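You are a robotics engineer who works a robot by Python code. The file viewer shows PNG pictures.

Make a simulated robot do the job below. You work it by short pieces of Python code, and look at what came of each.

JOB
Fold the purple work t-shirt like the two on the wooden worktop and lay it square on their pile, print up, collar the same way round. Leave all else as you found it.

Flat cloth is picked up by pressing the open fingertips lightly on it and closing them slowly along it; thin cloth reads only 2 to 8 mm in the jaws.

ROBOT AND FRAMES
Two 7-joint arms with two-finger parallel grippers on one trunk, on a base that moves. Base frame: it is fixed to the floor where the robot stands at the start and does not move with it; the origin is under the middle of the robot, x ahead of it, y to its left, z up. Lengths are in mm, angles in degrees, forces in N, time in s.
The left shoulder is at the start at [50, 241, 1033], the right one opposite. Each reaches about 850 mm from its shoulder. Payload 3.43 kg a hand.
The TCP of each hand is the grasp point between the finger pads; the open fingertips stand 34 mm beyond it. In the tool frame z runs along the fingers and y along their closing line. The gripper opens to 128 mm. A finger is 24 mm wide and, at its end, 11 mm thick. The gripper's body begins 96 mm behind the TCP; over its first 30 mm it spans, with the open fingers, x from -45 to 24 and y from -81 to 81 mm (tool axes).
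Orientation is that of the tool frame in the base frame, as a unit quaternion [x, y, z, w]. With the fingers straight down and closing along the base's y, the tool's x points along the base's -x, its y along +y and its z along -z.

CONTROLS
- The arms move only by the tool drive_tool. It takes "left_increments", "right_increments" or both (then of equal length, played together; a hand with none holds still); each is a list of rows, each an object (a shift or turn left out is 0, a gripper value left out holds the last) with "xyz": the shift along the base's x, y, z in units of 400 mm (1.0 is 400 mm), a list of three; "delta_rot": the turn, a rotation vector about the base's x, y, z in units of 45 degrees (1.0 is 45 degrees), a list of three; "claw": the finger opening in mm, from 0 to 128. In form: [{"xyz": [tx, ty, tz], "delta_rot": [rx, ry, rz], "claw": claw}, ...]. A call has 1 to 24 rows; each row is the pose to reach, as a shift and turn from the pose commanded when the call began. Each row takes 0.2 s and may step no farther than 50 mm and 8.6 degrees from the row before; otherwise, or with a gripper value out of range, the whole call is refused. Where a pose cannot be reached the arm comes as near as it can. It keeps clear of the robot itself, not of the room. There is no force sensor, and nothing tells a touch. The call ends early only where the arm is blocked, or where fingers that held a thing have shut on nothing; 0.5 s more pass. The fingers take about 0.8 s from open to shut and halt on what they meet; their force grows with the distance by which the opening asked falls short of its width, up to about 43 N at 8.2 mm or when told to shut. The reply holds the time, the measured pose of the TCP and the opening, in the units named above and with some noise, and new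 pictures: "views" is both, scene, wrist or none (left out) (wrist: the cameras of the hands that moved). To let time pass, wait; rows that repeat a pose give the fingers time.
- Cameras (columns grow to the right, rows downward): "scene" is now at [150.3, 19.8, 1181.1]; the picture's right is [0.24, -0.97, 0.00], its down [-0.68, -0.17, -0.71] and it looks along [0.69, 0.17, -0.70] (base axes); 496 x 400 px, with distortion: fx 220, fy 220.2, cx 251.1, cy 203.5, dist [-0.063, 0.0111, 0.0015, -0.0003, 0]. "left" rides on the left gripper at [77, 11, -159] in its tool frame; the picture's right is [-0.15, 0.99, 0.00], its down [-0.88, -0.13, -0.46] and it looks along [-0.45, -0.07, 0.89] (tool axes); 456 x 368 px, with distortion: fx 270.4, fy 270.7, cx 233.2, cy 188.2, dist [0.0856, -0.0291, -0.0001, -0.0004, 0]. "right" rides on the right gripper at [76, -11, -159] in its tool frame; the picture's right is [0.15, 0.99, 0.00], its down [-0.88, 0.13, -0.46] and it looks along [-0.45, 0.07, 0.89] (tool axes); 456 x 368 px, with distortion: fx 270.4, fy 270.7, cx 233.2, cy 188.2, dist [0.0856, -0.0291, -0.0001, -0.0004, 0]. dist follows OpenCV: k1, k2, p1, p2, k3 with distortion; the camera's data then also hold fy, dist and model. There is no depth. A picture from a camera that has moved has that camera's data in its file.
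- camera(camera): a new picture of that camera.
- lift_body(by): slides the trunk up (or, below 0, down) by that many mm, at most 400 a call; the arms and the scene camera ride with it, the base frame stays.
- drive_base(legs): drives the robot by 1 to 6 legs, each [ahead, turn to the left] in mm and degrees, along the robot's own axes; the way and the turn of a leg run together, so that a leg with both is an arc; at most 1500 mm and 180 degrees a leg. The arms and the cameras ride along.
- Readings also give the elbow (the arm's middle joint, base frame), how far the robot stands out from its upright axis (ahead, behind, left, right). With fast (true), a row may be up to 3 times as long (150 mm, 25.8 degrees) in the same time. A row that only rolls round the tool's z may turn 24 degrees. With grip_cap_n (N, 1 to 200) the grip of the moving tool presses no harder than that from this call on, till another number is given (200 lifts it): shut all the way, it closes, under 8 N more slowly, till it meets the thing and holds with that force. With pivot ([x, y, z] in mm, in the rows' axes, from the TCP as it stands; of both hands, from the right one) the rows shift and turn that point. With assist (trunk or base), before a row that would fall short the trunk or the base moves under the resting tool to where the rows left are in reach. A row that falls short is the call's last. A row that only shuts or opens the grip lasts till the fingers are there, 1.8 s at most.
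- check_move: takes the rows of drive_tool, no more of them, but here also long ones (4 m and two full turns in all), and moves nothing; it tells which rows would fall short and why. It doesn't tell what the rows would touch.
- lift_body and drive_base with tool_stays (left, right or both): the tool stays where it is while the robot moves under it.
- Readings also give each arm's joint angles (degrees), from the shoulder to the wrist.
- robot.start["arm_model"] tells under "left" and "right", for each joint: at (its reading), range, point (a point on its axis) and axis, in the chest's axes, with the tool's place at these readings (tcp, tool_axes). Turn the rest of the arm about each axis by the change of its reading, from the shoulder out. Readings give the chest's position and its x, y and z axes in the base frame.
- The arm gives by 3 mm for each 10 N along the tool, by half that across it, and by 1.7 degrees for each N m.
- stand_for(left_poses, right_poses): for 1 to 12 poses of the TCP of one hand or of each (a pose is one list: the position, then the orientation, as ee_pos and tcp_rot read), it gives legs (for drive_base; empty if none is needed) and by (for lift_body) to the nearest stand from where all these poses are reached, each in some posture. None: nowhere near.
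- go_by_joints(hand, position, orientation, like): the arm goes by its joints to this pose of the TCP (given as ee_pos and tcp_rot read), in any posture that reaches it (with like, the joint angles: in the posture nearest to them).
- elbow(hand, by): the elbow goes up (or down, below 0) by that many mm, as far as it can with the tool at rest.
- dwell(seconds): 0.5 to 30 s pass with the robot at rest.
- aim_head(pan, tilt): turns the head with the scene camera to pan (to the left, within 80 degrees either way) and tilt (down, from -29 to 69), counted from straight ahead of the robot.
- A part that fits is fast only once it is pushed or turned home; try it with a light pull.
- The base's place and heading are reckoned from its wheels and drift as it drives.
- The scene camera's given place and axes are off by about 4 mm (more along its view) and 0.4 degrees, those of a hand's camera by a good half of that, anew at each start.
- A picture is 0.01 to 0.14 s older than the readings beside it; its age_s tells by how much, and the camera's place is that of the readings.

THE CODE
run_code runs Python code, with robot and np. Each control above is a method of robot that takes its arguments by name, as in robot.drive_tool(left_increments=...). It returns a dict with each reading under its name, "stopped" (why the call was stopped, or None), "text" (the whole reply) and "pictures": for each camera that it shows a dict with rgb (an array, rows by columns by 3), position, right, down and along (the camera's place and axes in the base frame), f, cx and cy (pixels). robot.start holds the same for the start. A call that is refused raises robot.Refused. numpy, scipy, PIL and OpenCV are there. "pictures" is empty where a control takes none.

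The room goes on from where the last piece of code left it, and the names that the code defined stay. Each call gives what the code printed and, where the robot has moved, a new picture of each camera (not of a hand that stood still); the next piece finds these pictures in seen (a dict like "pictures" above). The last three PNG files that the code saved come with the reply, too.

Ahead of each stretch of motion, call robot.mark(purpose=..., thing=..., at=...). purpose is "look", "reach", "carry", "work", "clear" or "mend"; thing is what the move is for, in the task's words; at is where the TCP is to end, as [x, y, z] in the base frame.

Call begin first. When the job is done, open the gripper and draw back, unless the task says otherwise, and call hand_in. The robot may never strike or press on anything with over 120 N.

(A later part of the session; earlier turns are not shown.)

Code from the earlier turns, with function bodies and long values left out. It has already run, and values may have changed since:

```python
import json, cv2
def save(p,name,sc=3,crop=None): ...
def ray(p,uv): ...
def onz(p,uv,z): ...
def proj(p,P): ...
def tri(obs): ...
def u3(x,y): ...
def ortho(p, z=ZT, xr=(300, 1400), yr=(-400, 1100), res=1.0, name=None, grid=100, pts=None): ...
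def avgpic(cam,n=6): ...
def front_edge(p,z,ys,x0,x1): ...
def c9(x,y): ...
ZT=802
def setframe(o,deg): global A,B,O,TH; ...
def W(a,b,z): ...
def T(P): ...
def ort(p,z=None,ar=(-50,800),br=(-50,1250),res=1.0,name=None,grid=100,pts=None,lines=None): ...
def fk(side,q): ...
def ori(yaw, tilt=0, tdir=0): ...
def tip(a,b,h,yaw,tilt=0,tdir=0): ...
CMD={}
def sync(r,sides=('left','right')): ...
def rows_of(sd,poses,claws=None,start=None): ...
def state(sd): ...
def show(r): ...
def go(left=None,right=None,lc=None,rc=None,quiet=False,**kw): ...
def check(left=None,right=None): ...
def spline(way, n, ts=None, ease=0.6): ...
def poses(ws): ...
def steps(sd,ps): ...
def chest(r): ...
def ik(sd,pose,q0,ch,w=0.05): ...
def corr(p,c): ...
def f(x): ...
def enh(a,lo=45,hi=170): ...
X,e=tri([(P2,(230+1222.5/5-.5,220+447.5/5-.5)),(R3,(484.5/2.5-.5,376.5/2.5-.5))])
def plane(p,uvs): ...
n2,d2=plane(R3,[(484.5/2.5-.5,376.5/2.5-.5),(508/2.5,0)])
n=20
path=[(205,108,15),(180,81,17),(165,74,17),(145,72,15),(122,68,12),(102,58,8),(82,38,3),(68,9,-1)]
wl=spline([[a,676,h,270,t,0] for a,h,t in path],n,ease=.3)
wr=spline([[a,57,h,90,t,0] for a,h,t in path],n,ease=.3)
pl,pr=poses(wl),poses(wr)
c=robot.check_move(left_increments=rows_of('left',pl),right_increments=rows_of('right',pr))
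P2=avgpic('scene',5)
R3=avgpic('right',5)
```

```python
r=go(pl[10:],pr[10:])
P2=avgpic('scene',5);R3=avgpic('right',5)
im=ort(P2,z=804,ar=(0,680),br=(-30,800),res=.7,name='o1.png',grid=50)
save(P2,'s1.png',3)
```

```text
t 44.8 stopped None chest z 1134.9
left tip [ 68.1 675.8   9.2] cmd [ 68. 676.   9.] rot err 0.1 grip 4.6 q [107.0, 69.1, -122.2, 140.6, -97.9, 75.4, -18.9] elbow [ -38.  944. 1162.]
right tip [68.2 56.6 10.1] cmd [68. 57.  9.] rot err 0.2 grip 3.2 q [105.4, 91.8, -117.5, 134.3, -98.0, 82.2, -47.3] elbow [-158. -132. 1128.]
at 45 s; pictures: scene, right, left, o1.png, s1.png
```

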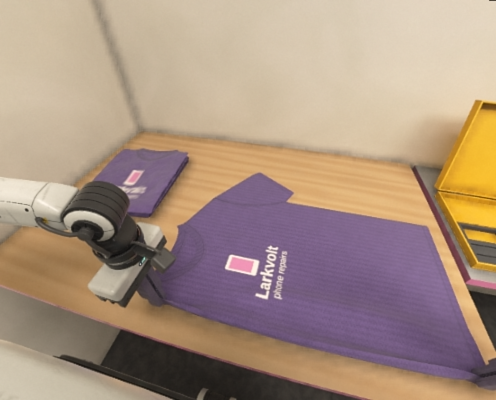

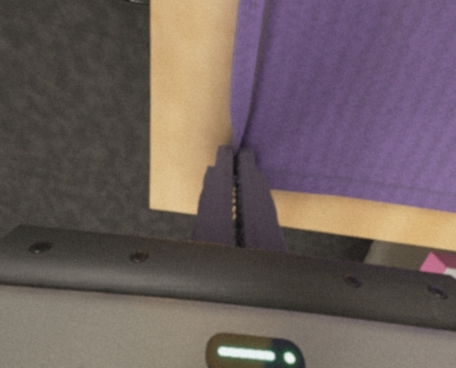

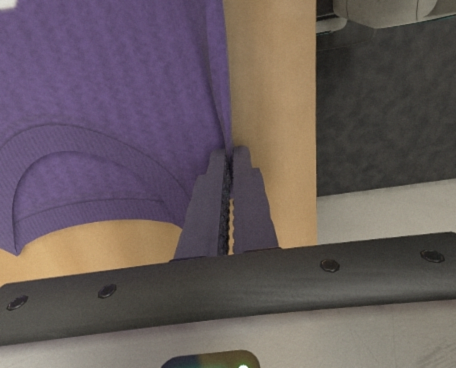

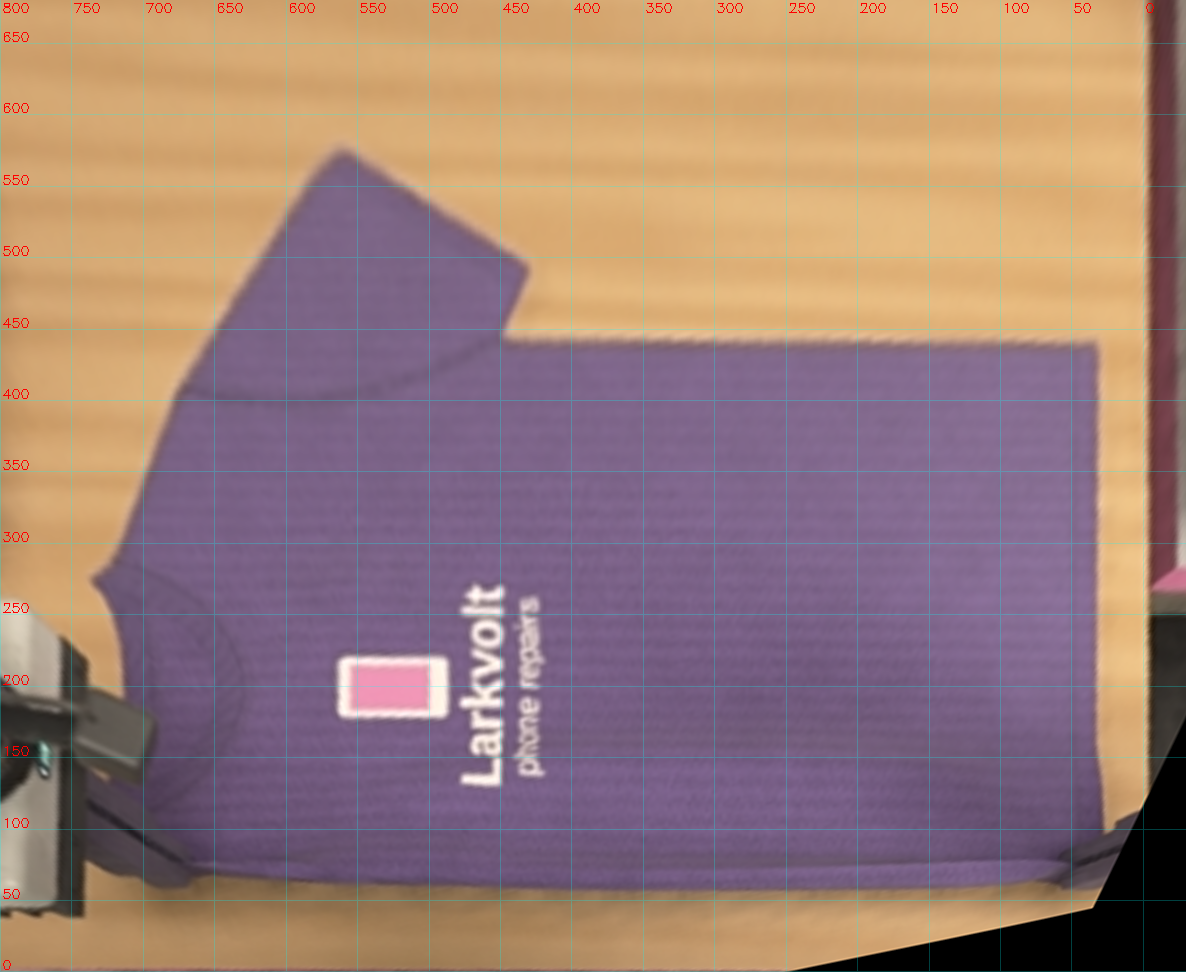

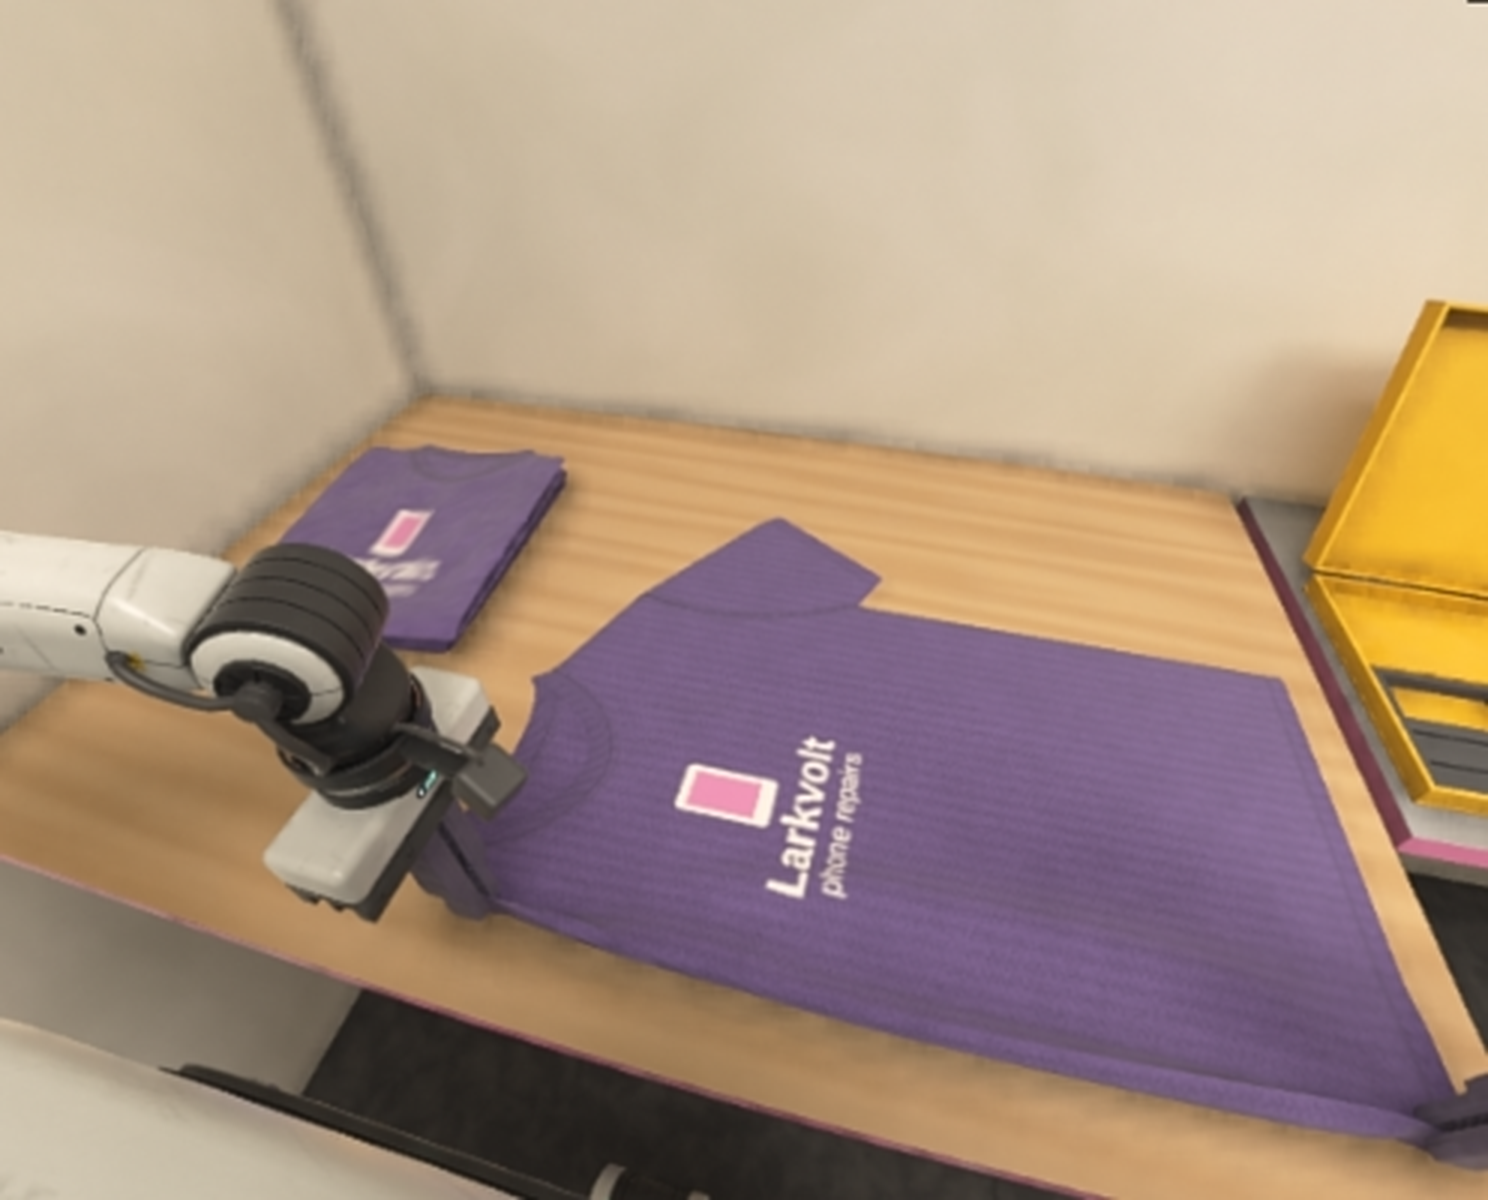

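```python
robot.mark(purpose="clear",thing="purple work t-shirt, near fold",at=tip(60,676,45,270)[0].round().tolist())
seq=[(68,9,-1,14),(63,12,-2,28),(59,20,-3,38),(60,38,-3,46)]
n=9
wl=spline([[60,676,38,270,-3,0],[95,676,62,270,-1,0],[331,672,45,270,0,0]],n,ease=.3)
wr=spline([[60,57,38,90,-3,0],[95,57,62,90,-1,0],[331,57,45,90,0,0]],n,ease=.3)
pl=[tip(a,676,h,270,t) for a,h,t,c in seq];pr=[tip(a,57,h,90,t) for a,h,t,c in seq];cl=[q[3] for q in seq]
c=robot.check_move(left_increments=rows_of('left',pl+poses(wl)),right_increments=rows_of('right',pr+poses(wr)));print(c['text'])
if 'every row' in c['text']:
    r=go(pl,pr,cl,cl)
    robot.mark(purpose="reach",thing="purple work t-shirt, far side at shoulder and hem",at=tip(331,672,0,270)[0].round().tolist())
    r=go(poses(wl),poses(wr),[50]*n,[50]*n)
    P2=avgpic('scene',5);R3=avgpic('right',5);L3=avgpic('left',5)
    ort(P2,z=804,ar=(0,680),br=(-30,800),res=.7,name='o1.png',grid=50)
    ort(L3,z=803,ar=(100,520),br=(520,800),res=.4,name='o2.png',grid=50)
    ort(R3,z=802,ar=(100,520),br=(-20,260),res=.4,name='o3.png',grid=50)
```

```text
every row is in reach
t 51.1 stopped None chest z 1134.7
left tip [ 60.1 675.3  38.3] cmd [ 60. 676.  38.] rot err 0.1 grip 45.8 q [110.6, 70.1, -118.6, 141.5, -90.1, 79.9, -20.2] elbow [ -44.  945. 1169.]
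right tip [59.  56.2 38. ] cmd [60. 57. 38.] rot err 0.3 grip 46.2 q [107.7, 92.8, -113.2, 135.2, -92.4, 88.6, -47.7] elbow [-162. -132. 1128.]
t 53.4 stopped None chest z 1133.4
left tip [330.3 671.1  44.9] cmd [331. 672.  45.] rot err 0.1 grip 49.8 q [102.0, 38.4, -112.5, 79.4, -77.6, 77.3, -52.0] elbow [  88.  838. 1179.]
right tip [330.5  56.6  45.1] cmd [331.  57.  45.] rot err 0.2 grip 50.2 q [101.9, 47.9, -113.1, 73.9, -78.3, 78.7, -67.1] elbow [  51.  -41. 1171.]
at 53 s; pictures: scene, right, left, o1.png, o2.png, o3.png
```

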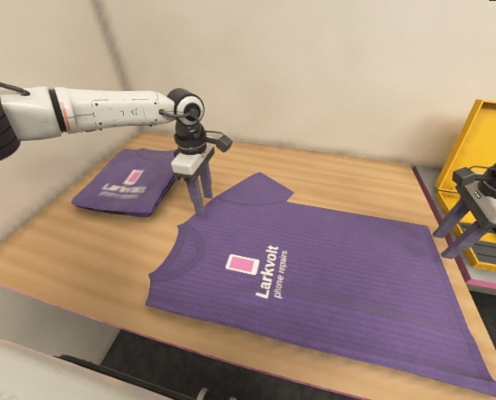

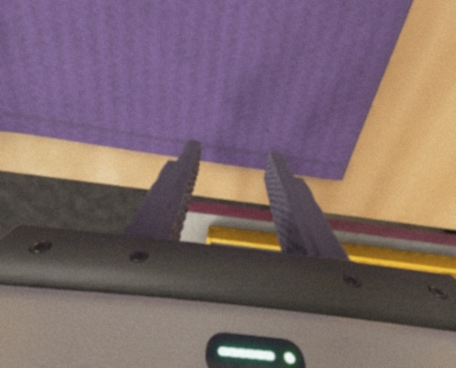

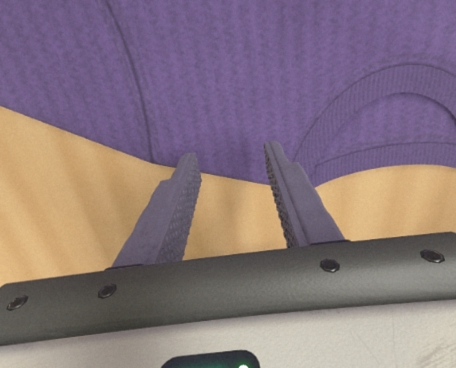

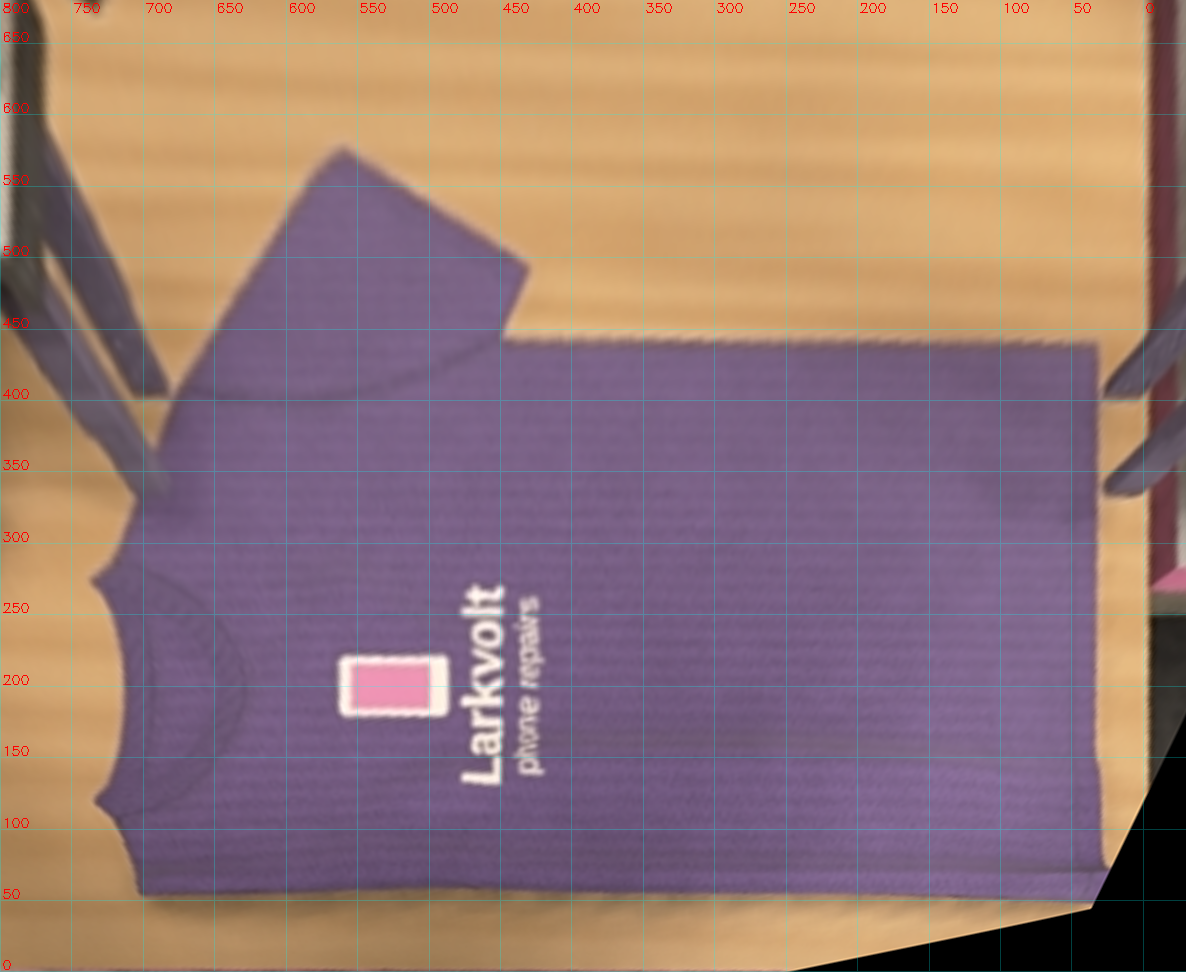

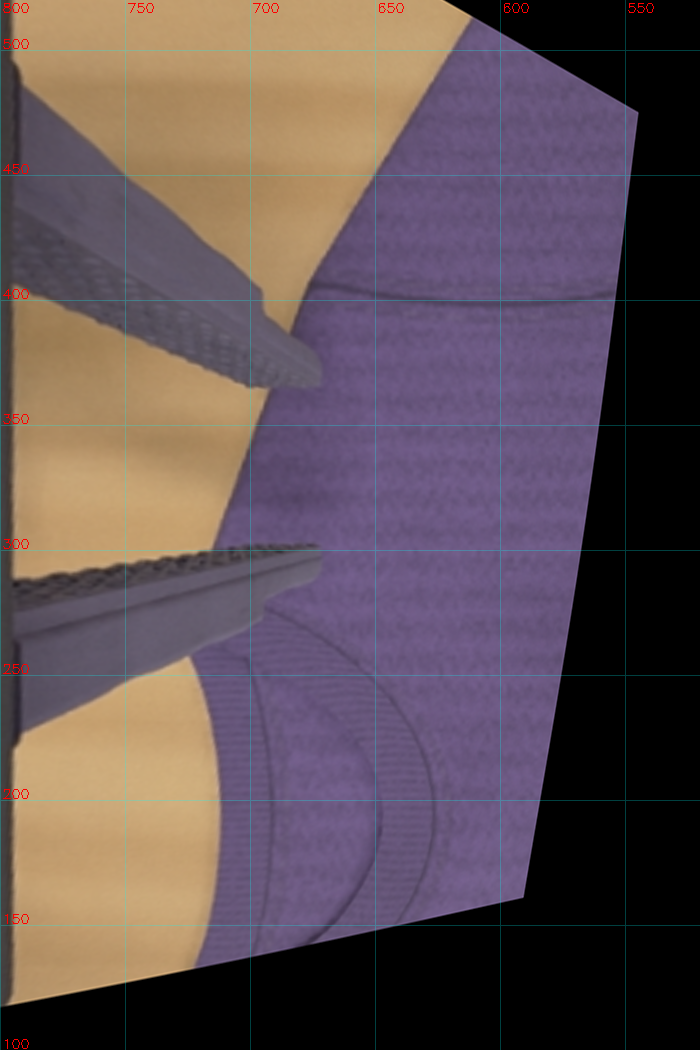

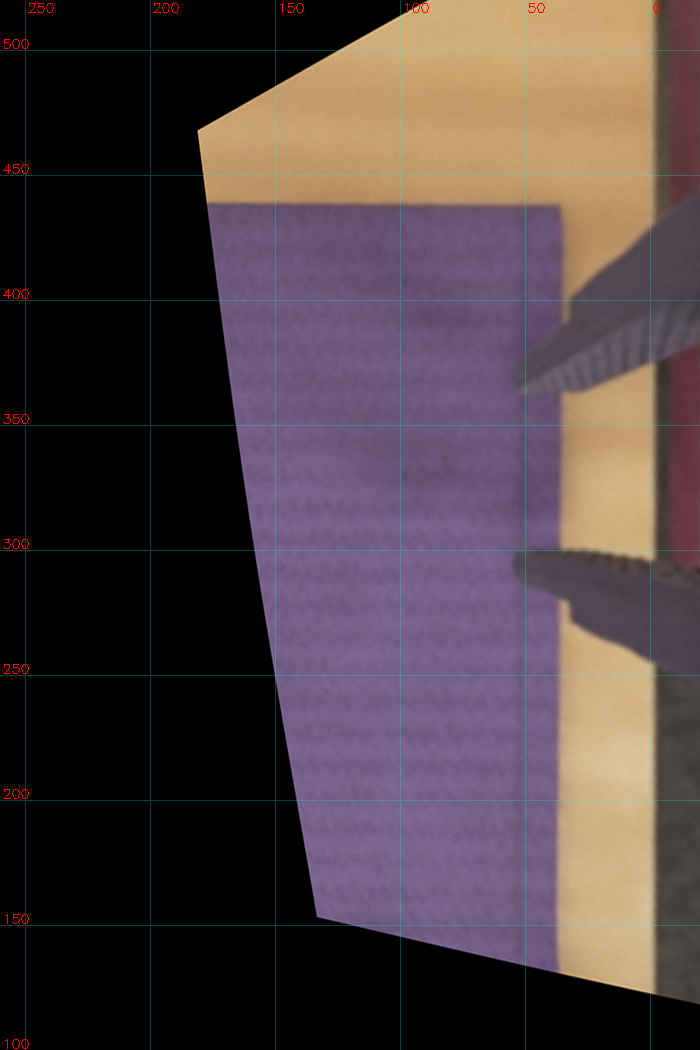

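```python
Pb=P2
hs=[34,21,10,4,0,-2]
pl=[tip(333,673,h,270) for h in hs];pr=[tip(330,59,h,90) for h in hs]
r=go(pl,pr)
cl=[44,38,32,26,20,14,7,0]
r=go([CMD['left']]*len(cl),[CMD['right']]*len(cl),cl,cl)
P2=avgpic('scene',5)
ort(P2,z=804,ar=(0,680),br=(-30,800),res=.7,name='o1.png',grid=50)
def edges(p,z,bs,a0,a1):
    out=[]
    for b in bs:
        xs=np.arange(a0,a1,0.5)
        uv=proj(p,np.array([W(x,b,z) for x in xs])).astype(np.float32)
        c=cv2.remap(p['rgb'],uv[:,0][None],uv[:,1][None],cv2.INTER_LINEAR)[0].astype(float)
        m=np.where(c[:,2]-c[:,1]>-5)[0];m=[i for i in m if c[i].sum()>20]
        out.append((b,float(xs[m[0]]),float(xs[m[-1]])) if len(m) else (b,None,None))
    return out
def phone(p,z,ar,br):
    im=ort(p,z=z,ar=ar,br=br,res=.5).astype(int)
    m=(im[...,0]>190)&(im[...,0]-im[...,1]>45)&(im[...,2]>im[...,1]+15)
    i,j=np.where(m);return round(ar[1]-i.mean()*.5,1),round(br[1]-j.mean()*.5,1)
for p in (Pb,P2):
    print(edges(p,804,[100,200,300,400,500,600,680],15,150));print(phone(p,804,(100,350),(450,620)))
```

```text
t 54.9 stopped None chest z 1133.6
left tip [332.8 672.4   0.3] cmd [333. 673.  -2.] rot err 0.3 grip 49.8 q [97.1, 37.6, -113.3, 77.7, -80.1, 72.6, -52.2] elbow [  93.  834. 1157.]
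right tip [330.1  58.2   0.8] cmd [330.  59.  -2.] rot err 0.4 grip 50.4 q [96.9, 47.2, -113.5, 73.3, -80.1, 73.5, -66.7] elbow [  56.  -38. 1153.]
t 63.4 stopped None chest z 1133.4
left tip [333.3 671.7   0.3] cmd [333. 673.  -2.] rot err 0.1 grip 3.2 q [97.0, 37.3, -113.2, 77.4, -80.0, 72.8, -52.4] elbow [  94.  833. 1157.]
right tip [330.1  58.9   0.8] cmd [330.  59.  -2.] rot err 0.6 grip 7.0 q [96.9, 47.3, -113.4, 73.5, -80.1, 73.5, -66.8] elbow [  56.  -38. 1152.]
[(100, 51.0, 149.5), (200, 54.0, 149.5), (300, 54.5, 149.5), (400, 55.5, 149.5), (500, 58.5, 149.5), (600, 55.0, 149.5), (680, 54.0, 149.5)]
(np.float64(199.8), np.float64(526.8))
[(100, 53.5, 149.5), (200, 60.5, 149.5), (300, 63.0, 149.5), (400, 64.5, 149.5), (500, 66.0, 149.5), (600, 62.5, 149.5), (680, 60.5, 149.5)]
(np.float64(215.2), np.float64(525.7))
at 63 s; pictures: scene, right, left, o1.png
```

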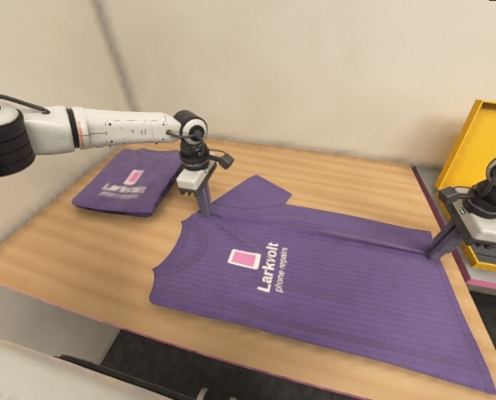

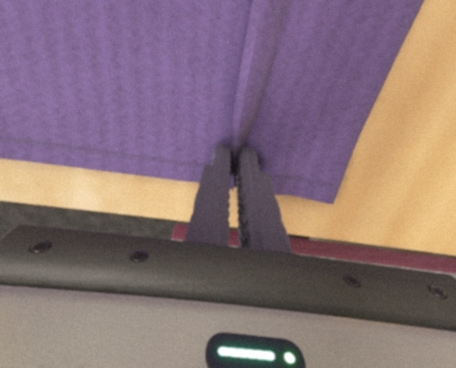

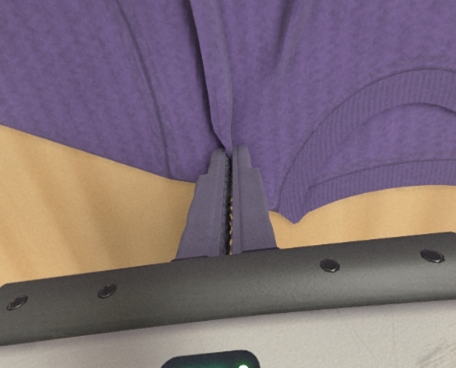

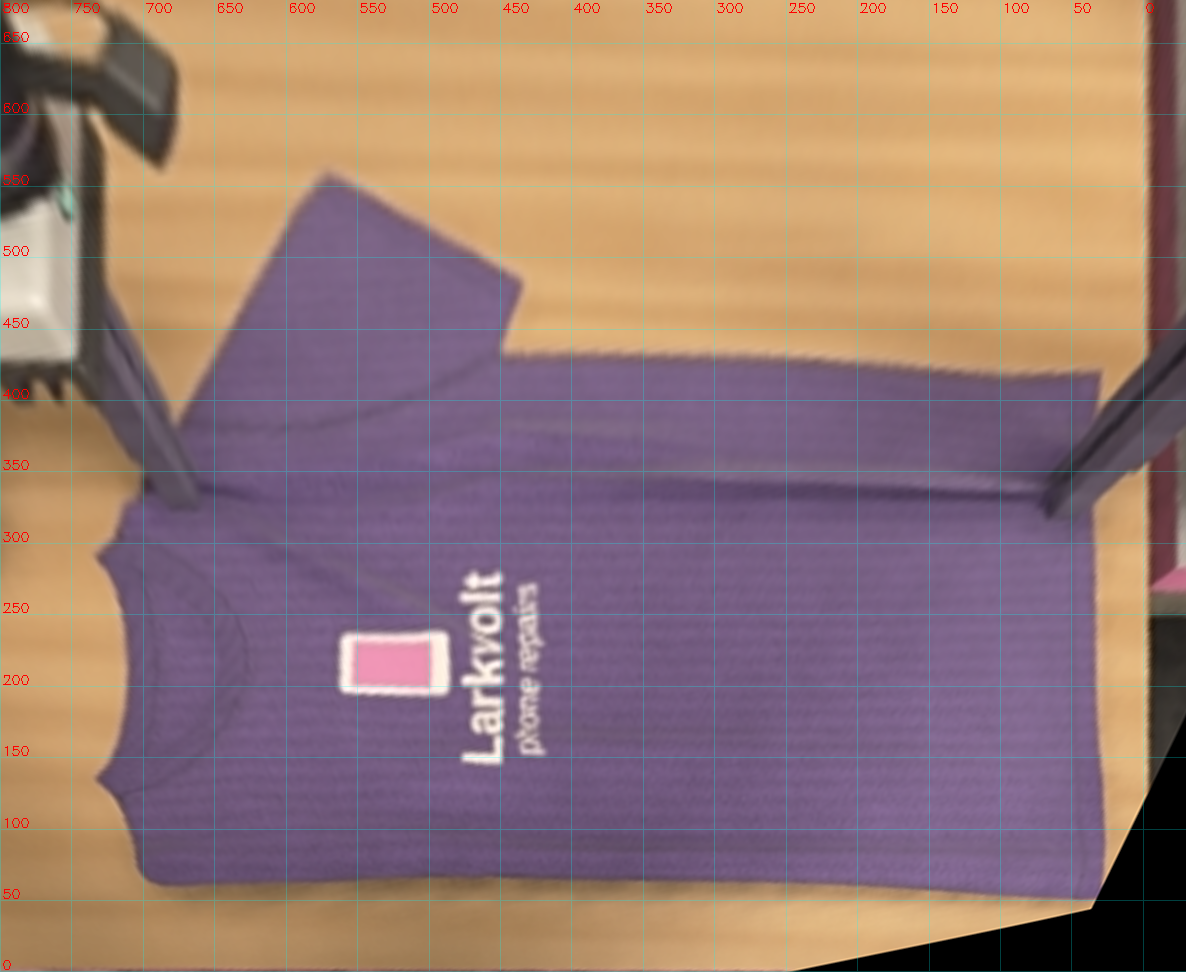

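```python
L3=avgpic('left');R3=avgpic('right')
save(enh(L3['rgb'],20,170),'l1.png',5,(110,40,360,260));save(enh(R3['rgb'],20,170),'r1.png',5,(110,40,360,260))
save(P2,'s1.png',3)
```

```text
at 63 s; pictures: l1.png, r1.png, s1.png
```

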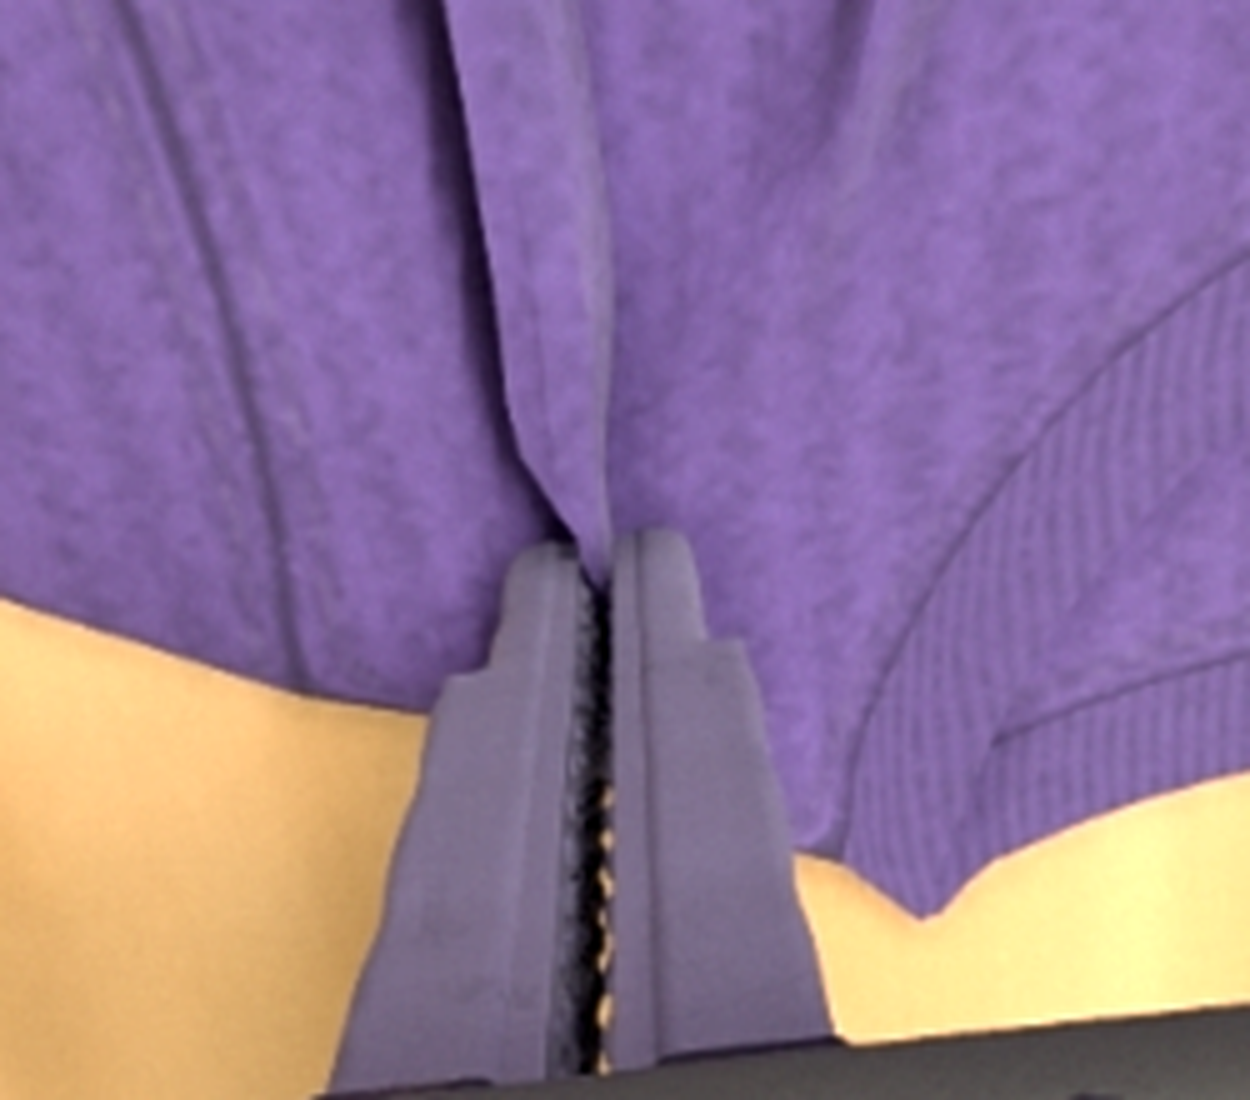

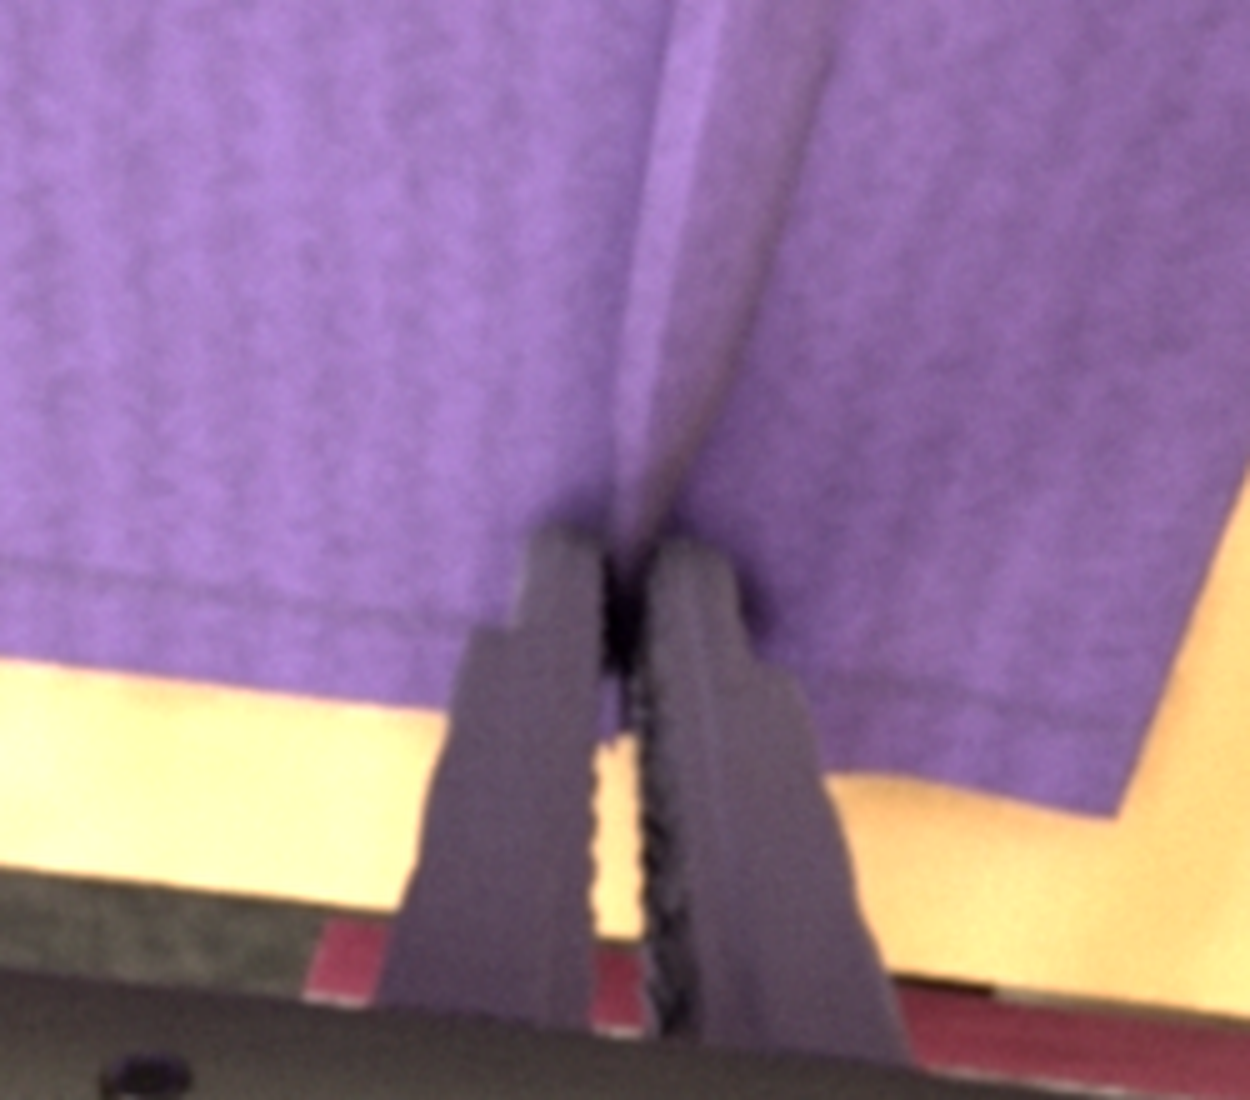

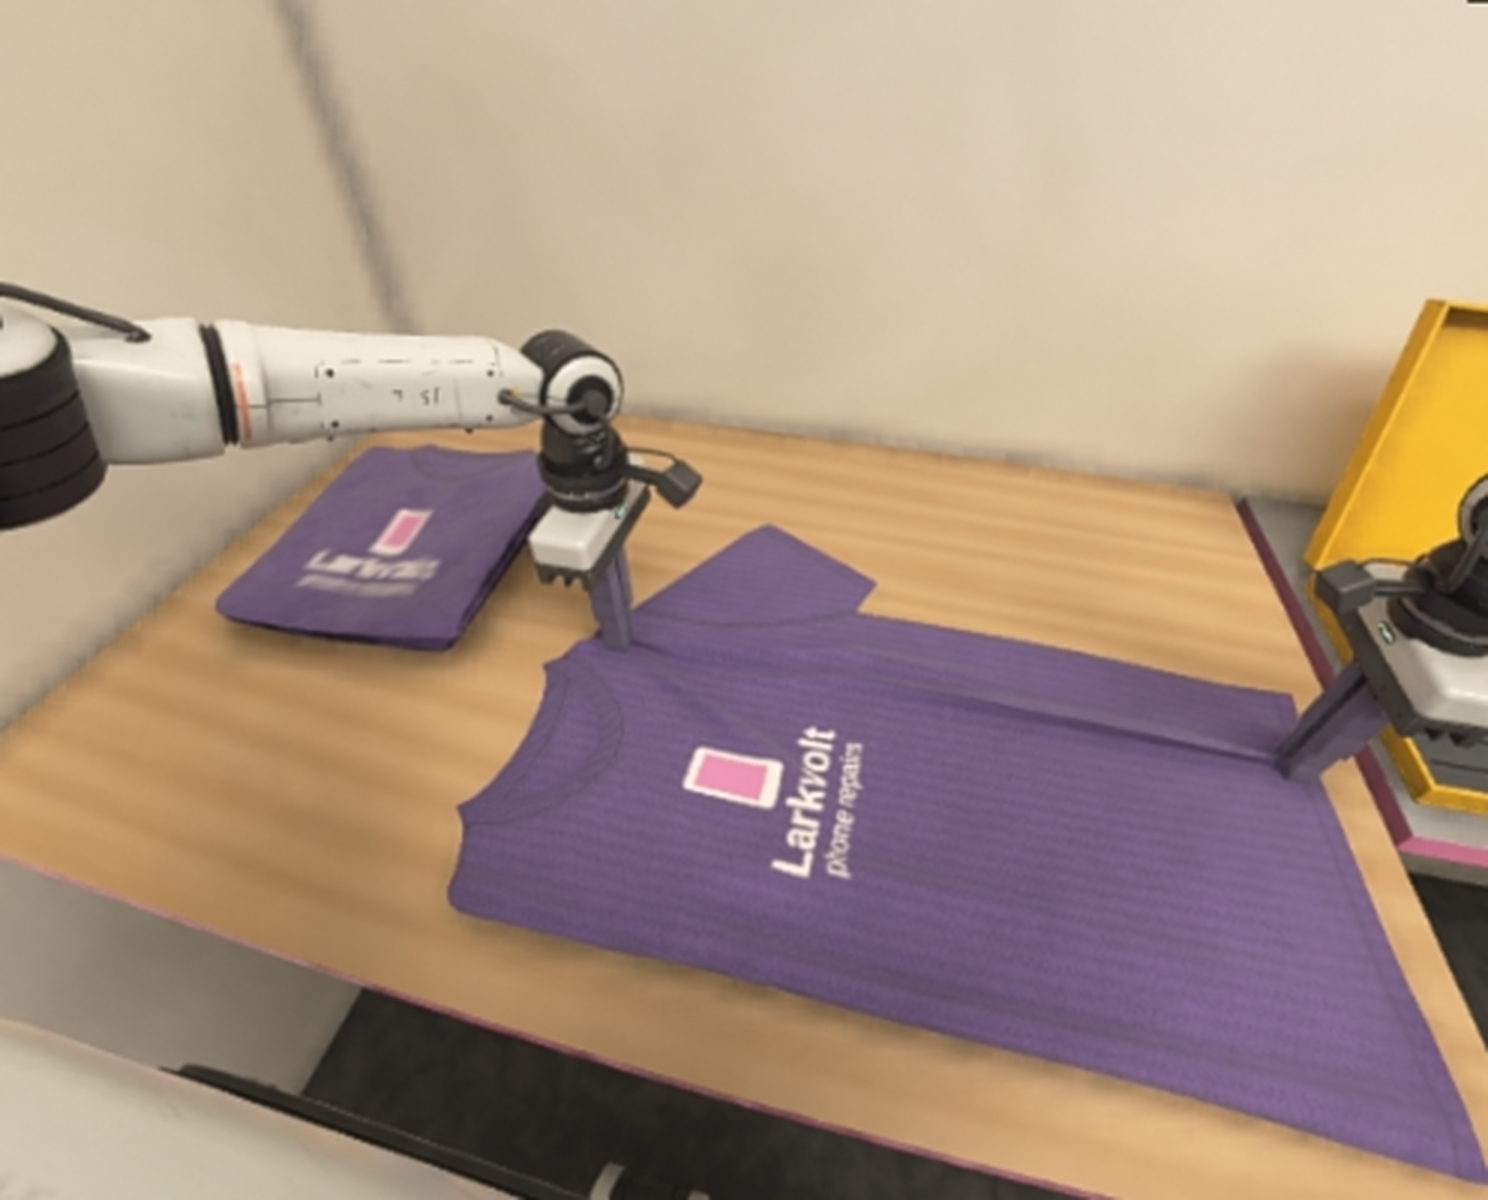

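```python
robot.mark(purpose="mend",thing="purple work t-shirt, deepen the pinch at the hem",at=tip(307,59,0,90)[0].round().tolist())
seq=[(329.9,14),(327,19),(324,24),(321.5,29),(319,29),(318.8,25),(317,21),(315,17),(313,13),(311,8),(309,4),(307.5,0),(307,0),(307,0)]
r=go(None,[tip(a,59,-2.5,90) for a,c in seq],None,[c for a,c in seq])
R3=avgpic('right');P2=avgpic('scene',5)
save(enh(R3['rgb'],20,170),'r1.png',4,(110,40,380,260))
ort(P2,z=804,ar=(0,680),br=(-30,800),res=.7,name='o1.png',grid=50);
```

```text
t 67.1 stopped None chest z 1133.4
left tip [333.4 671.8   0.3] cmd [333. 673.  -2.] rot err 0.2 grip 3.2 q [97.0, 37.3, -113.2, 77.4, -80.0, 72.8, -52.4] elbow [  94.  833. 1157.]
right tip [308.5  59.2   0.8] cmd [307.   59.   -2.5] rot err 0.7 grip 4.0 q [98.0, 51.3, -113.8, 80.5, -82.1, 73.1, -63.3] elbow [  40.  -53. 1154.]
at 67 s; pictures: scene, right, r1.png, o1.png
```

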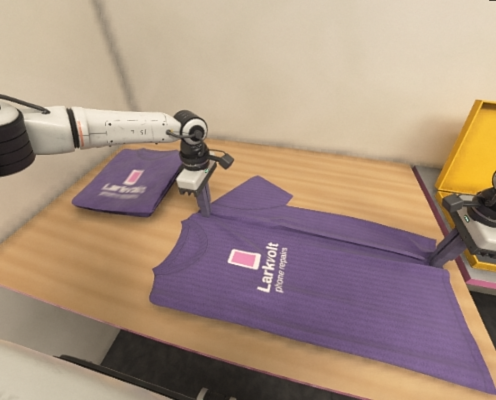

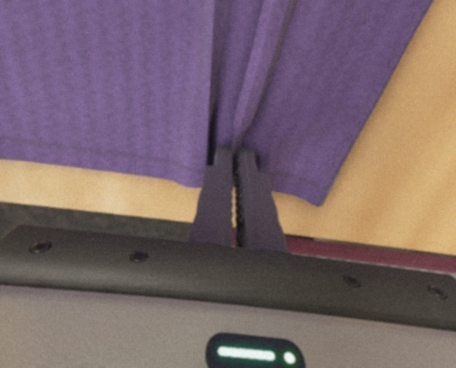

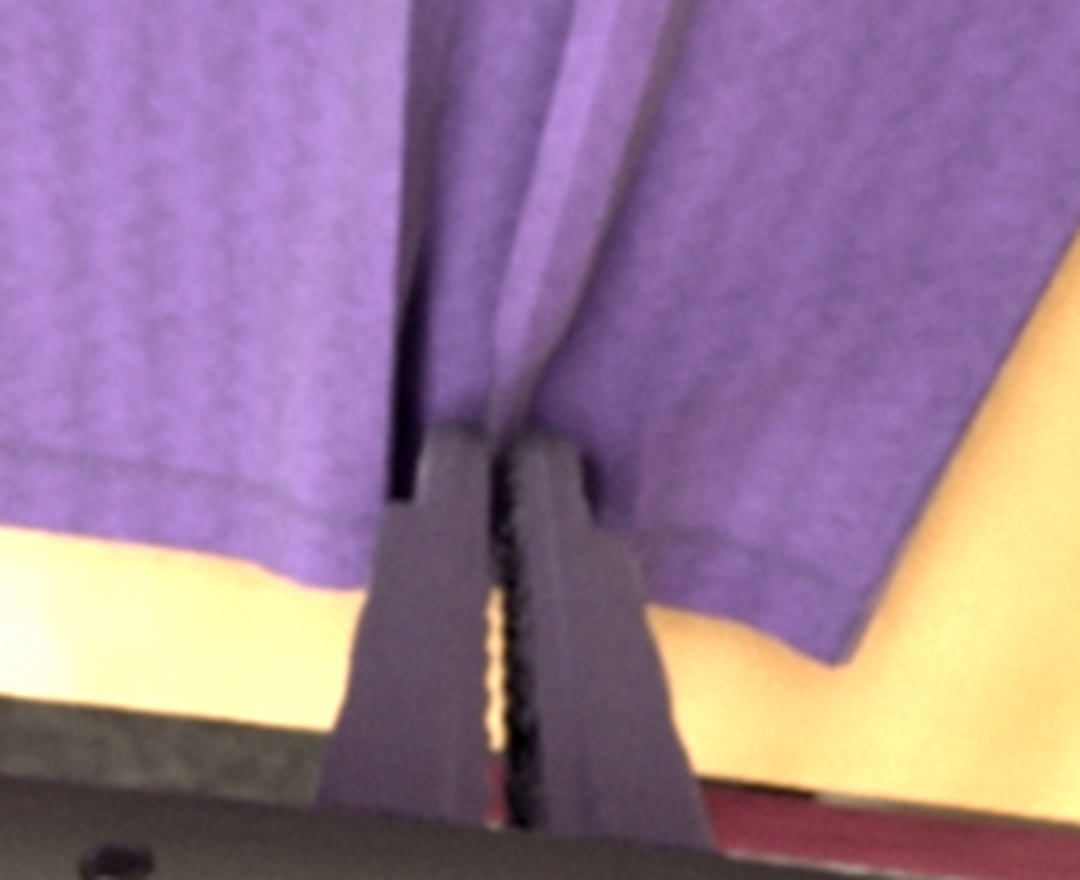

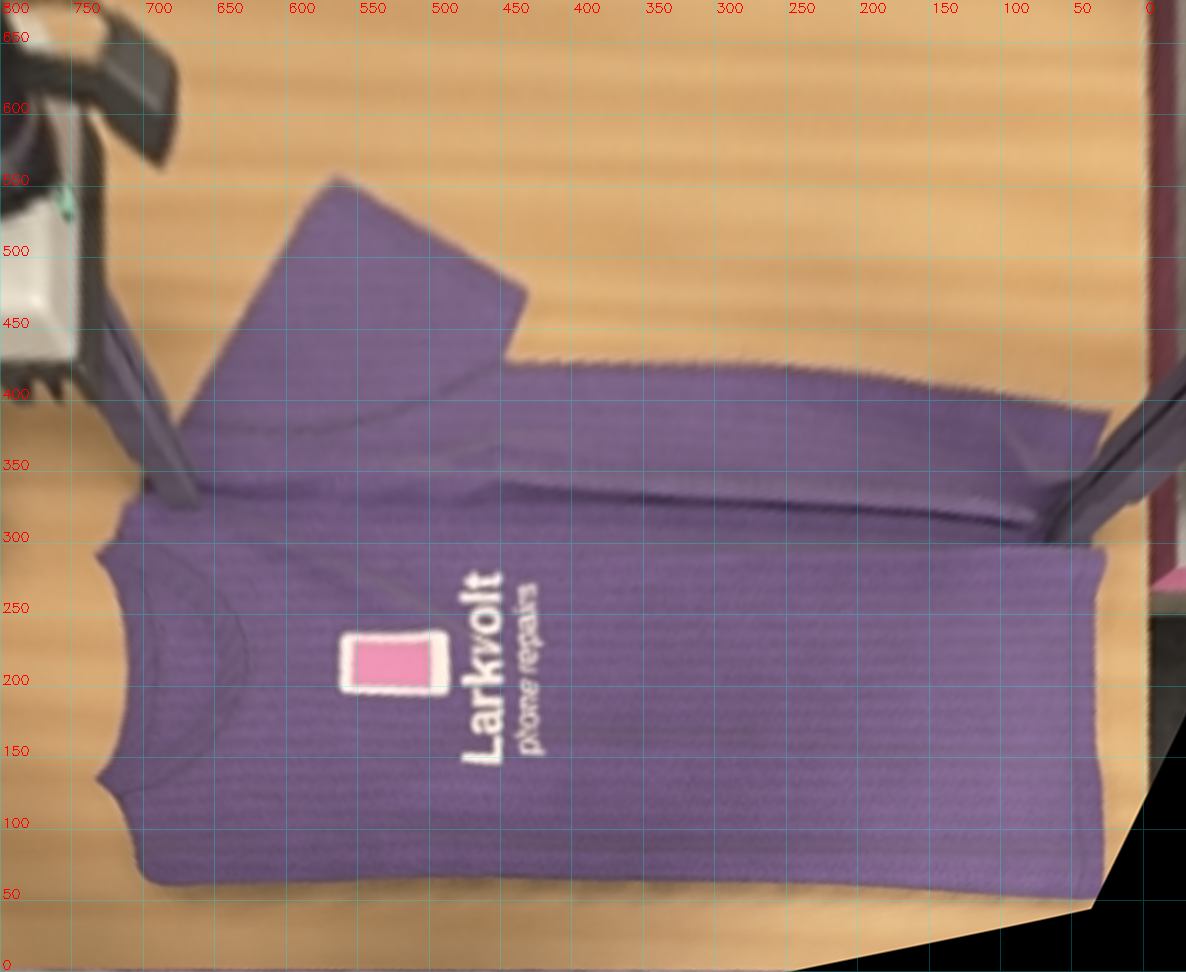

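```python
n=16
wl=spline([[333,673,-2,270,0,0],[300,675,28,270,-2,0],[200,676,122,270,-8,0],[76,676,238,270,-14,0]],n,ts=[0,.13,.52,1])
wr=spline([[307,59,-2.5,90,0,0],[296,58,30,90,-2,0],[208,57,126,90,-8,0],[84,57,244,90,-14,0]],n,ts=[0,.13,.52,1])
pl,pr=poses(wl),poses(wr);print(steps('left',pl),steps('right',pr))
c=robot.check_move(left_increments=rows_of('left',pl),right_increments=rows_of('right',pr));print(c['text'])
if 'every row' in c['text']:
    robot.mark(purpose="work",thing="purple work t-shirt, fold the far side under",at=tip(315,676,9,270,-10)[0].round().tolist())
    r=go(pl,pr)
    P2=avgpic('scene',4);R3=avgpic('right',4);L3=avgpic('left',4)
    save(P2,'s1.png',2.5);save(L3,'l1.png',2.5);save(R3,'r1.png',2.5)
```

```text
(np.float64(28.94467972025504), np.float64(1.2576782571651146)) (np.float64(29.162263433068325), np.float64(1.2576782571651148))
every row is in reach
t 71.1 stopped None chest z 1133.8
left tip [ 75.5 675.3 238.4] cmd [ 76. 676. 238.] rot err 0.4 grip 3.2 q [131.0, 59.8, -104.0, 118.3, -49.7, 106.3, -28.4] elbow [ -29.  918. 1243.]
right tip [ 83.4  56.4 243.9] cmd [ 84.  57. 244.] rot err 0.5 grip 4.0 q [144.2, 70.6, -120.0, 110.6, -56.9, 115.1, -48.4] elbow [ -90. -109. 1225.]
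at 72 s; pictures: scene, right, left, s1.png, l1.png, r1.png
```

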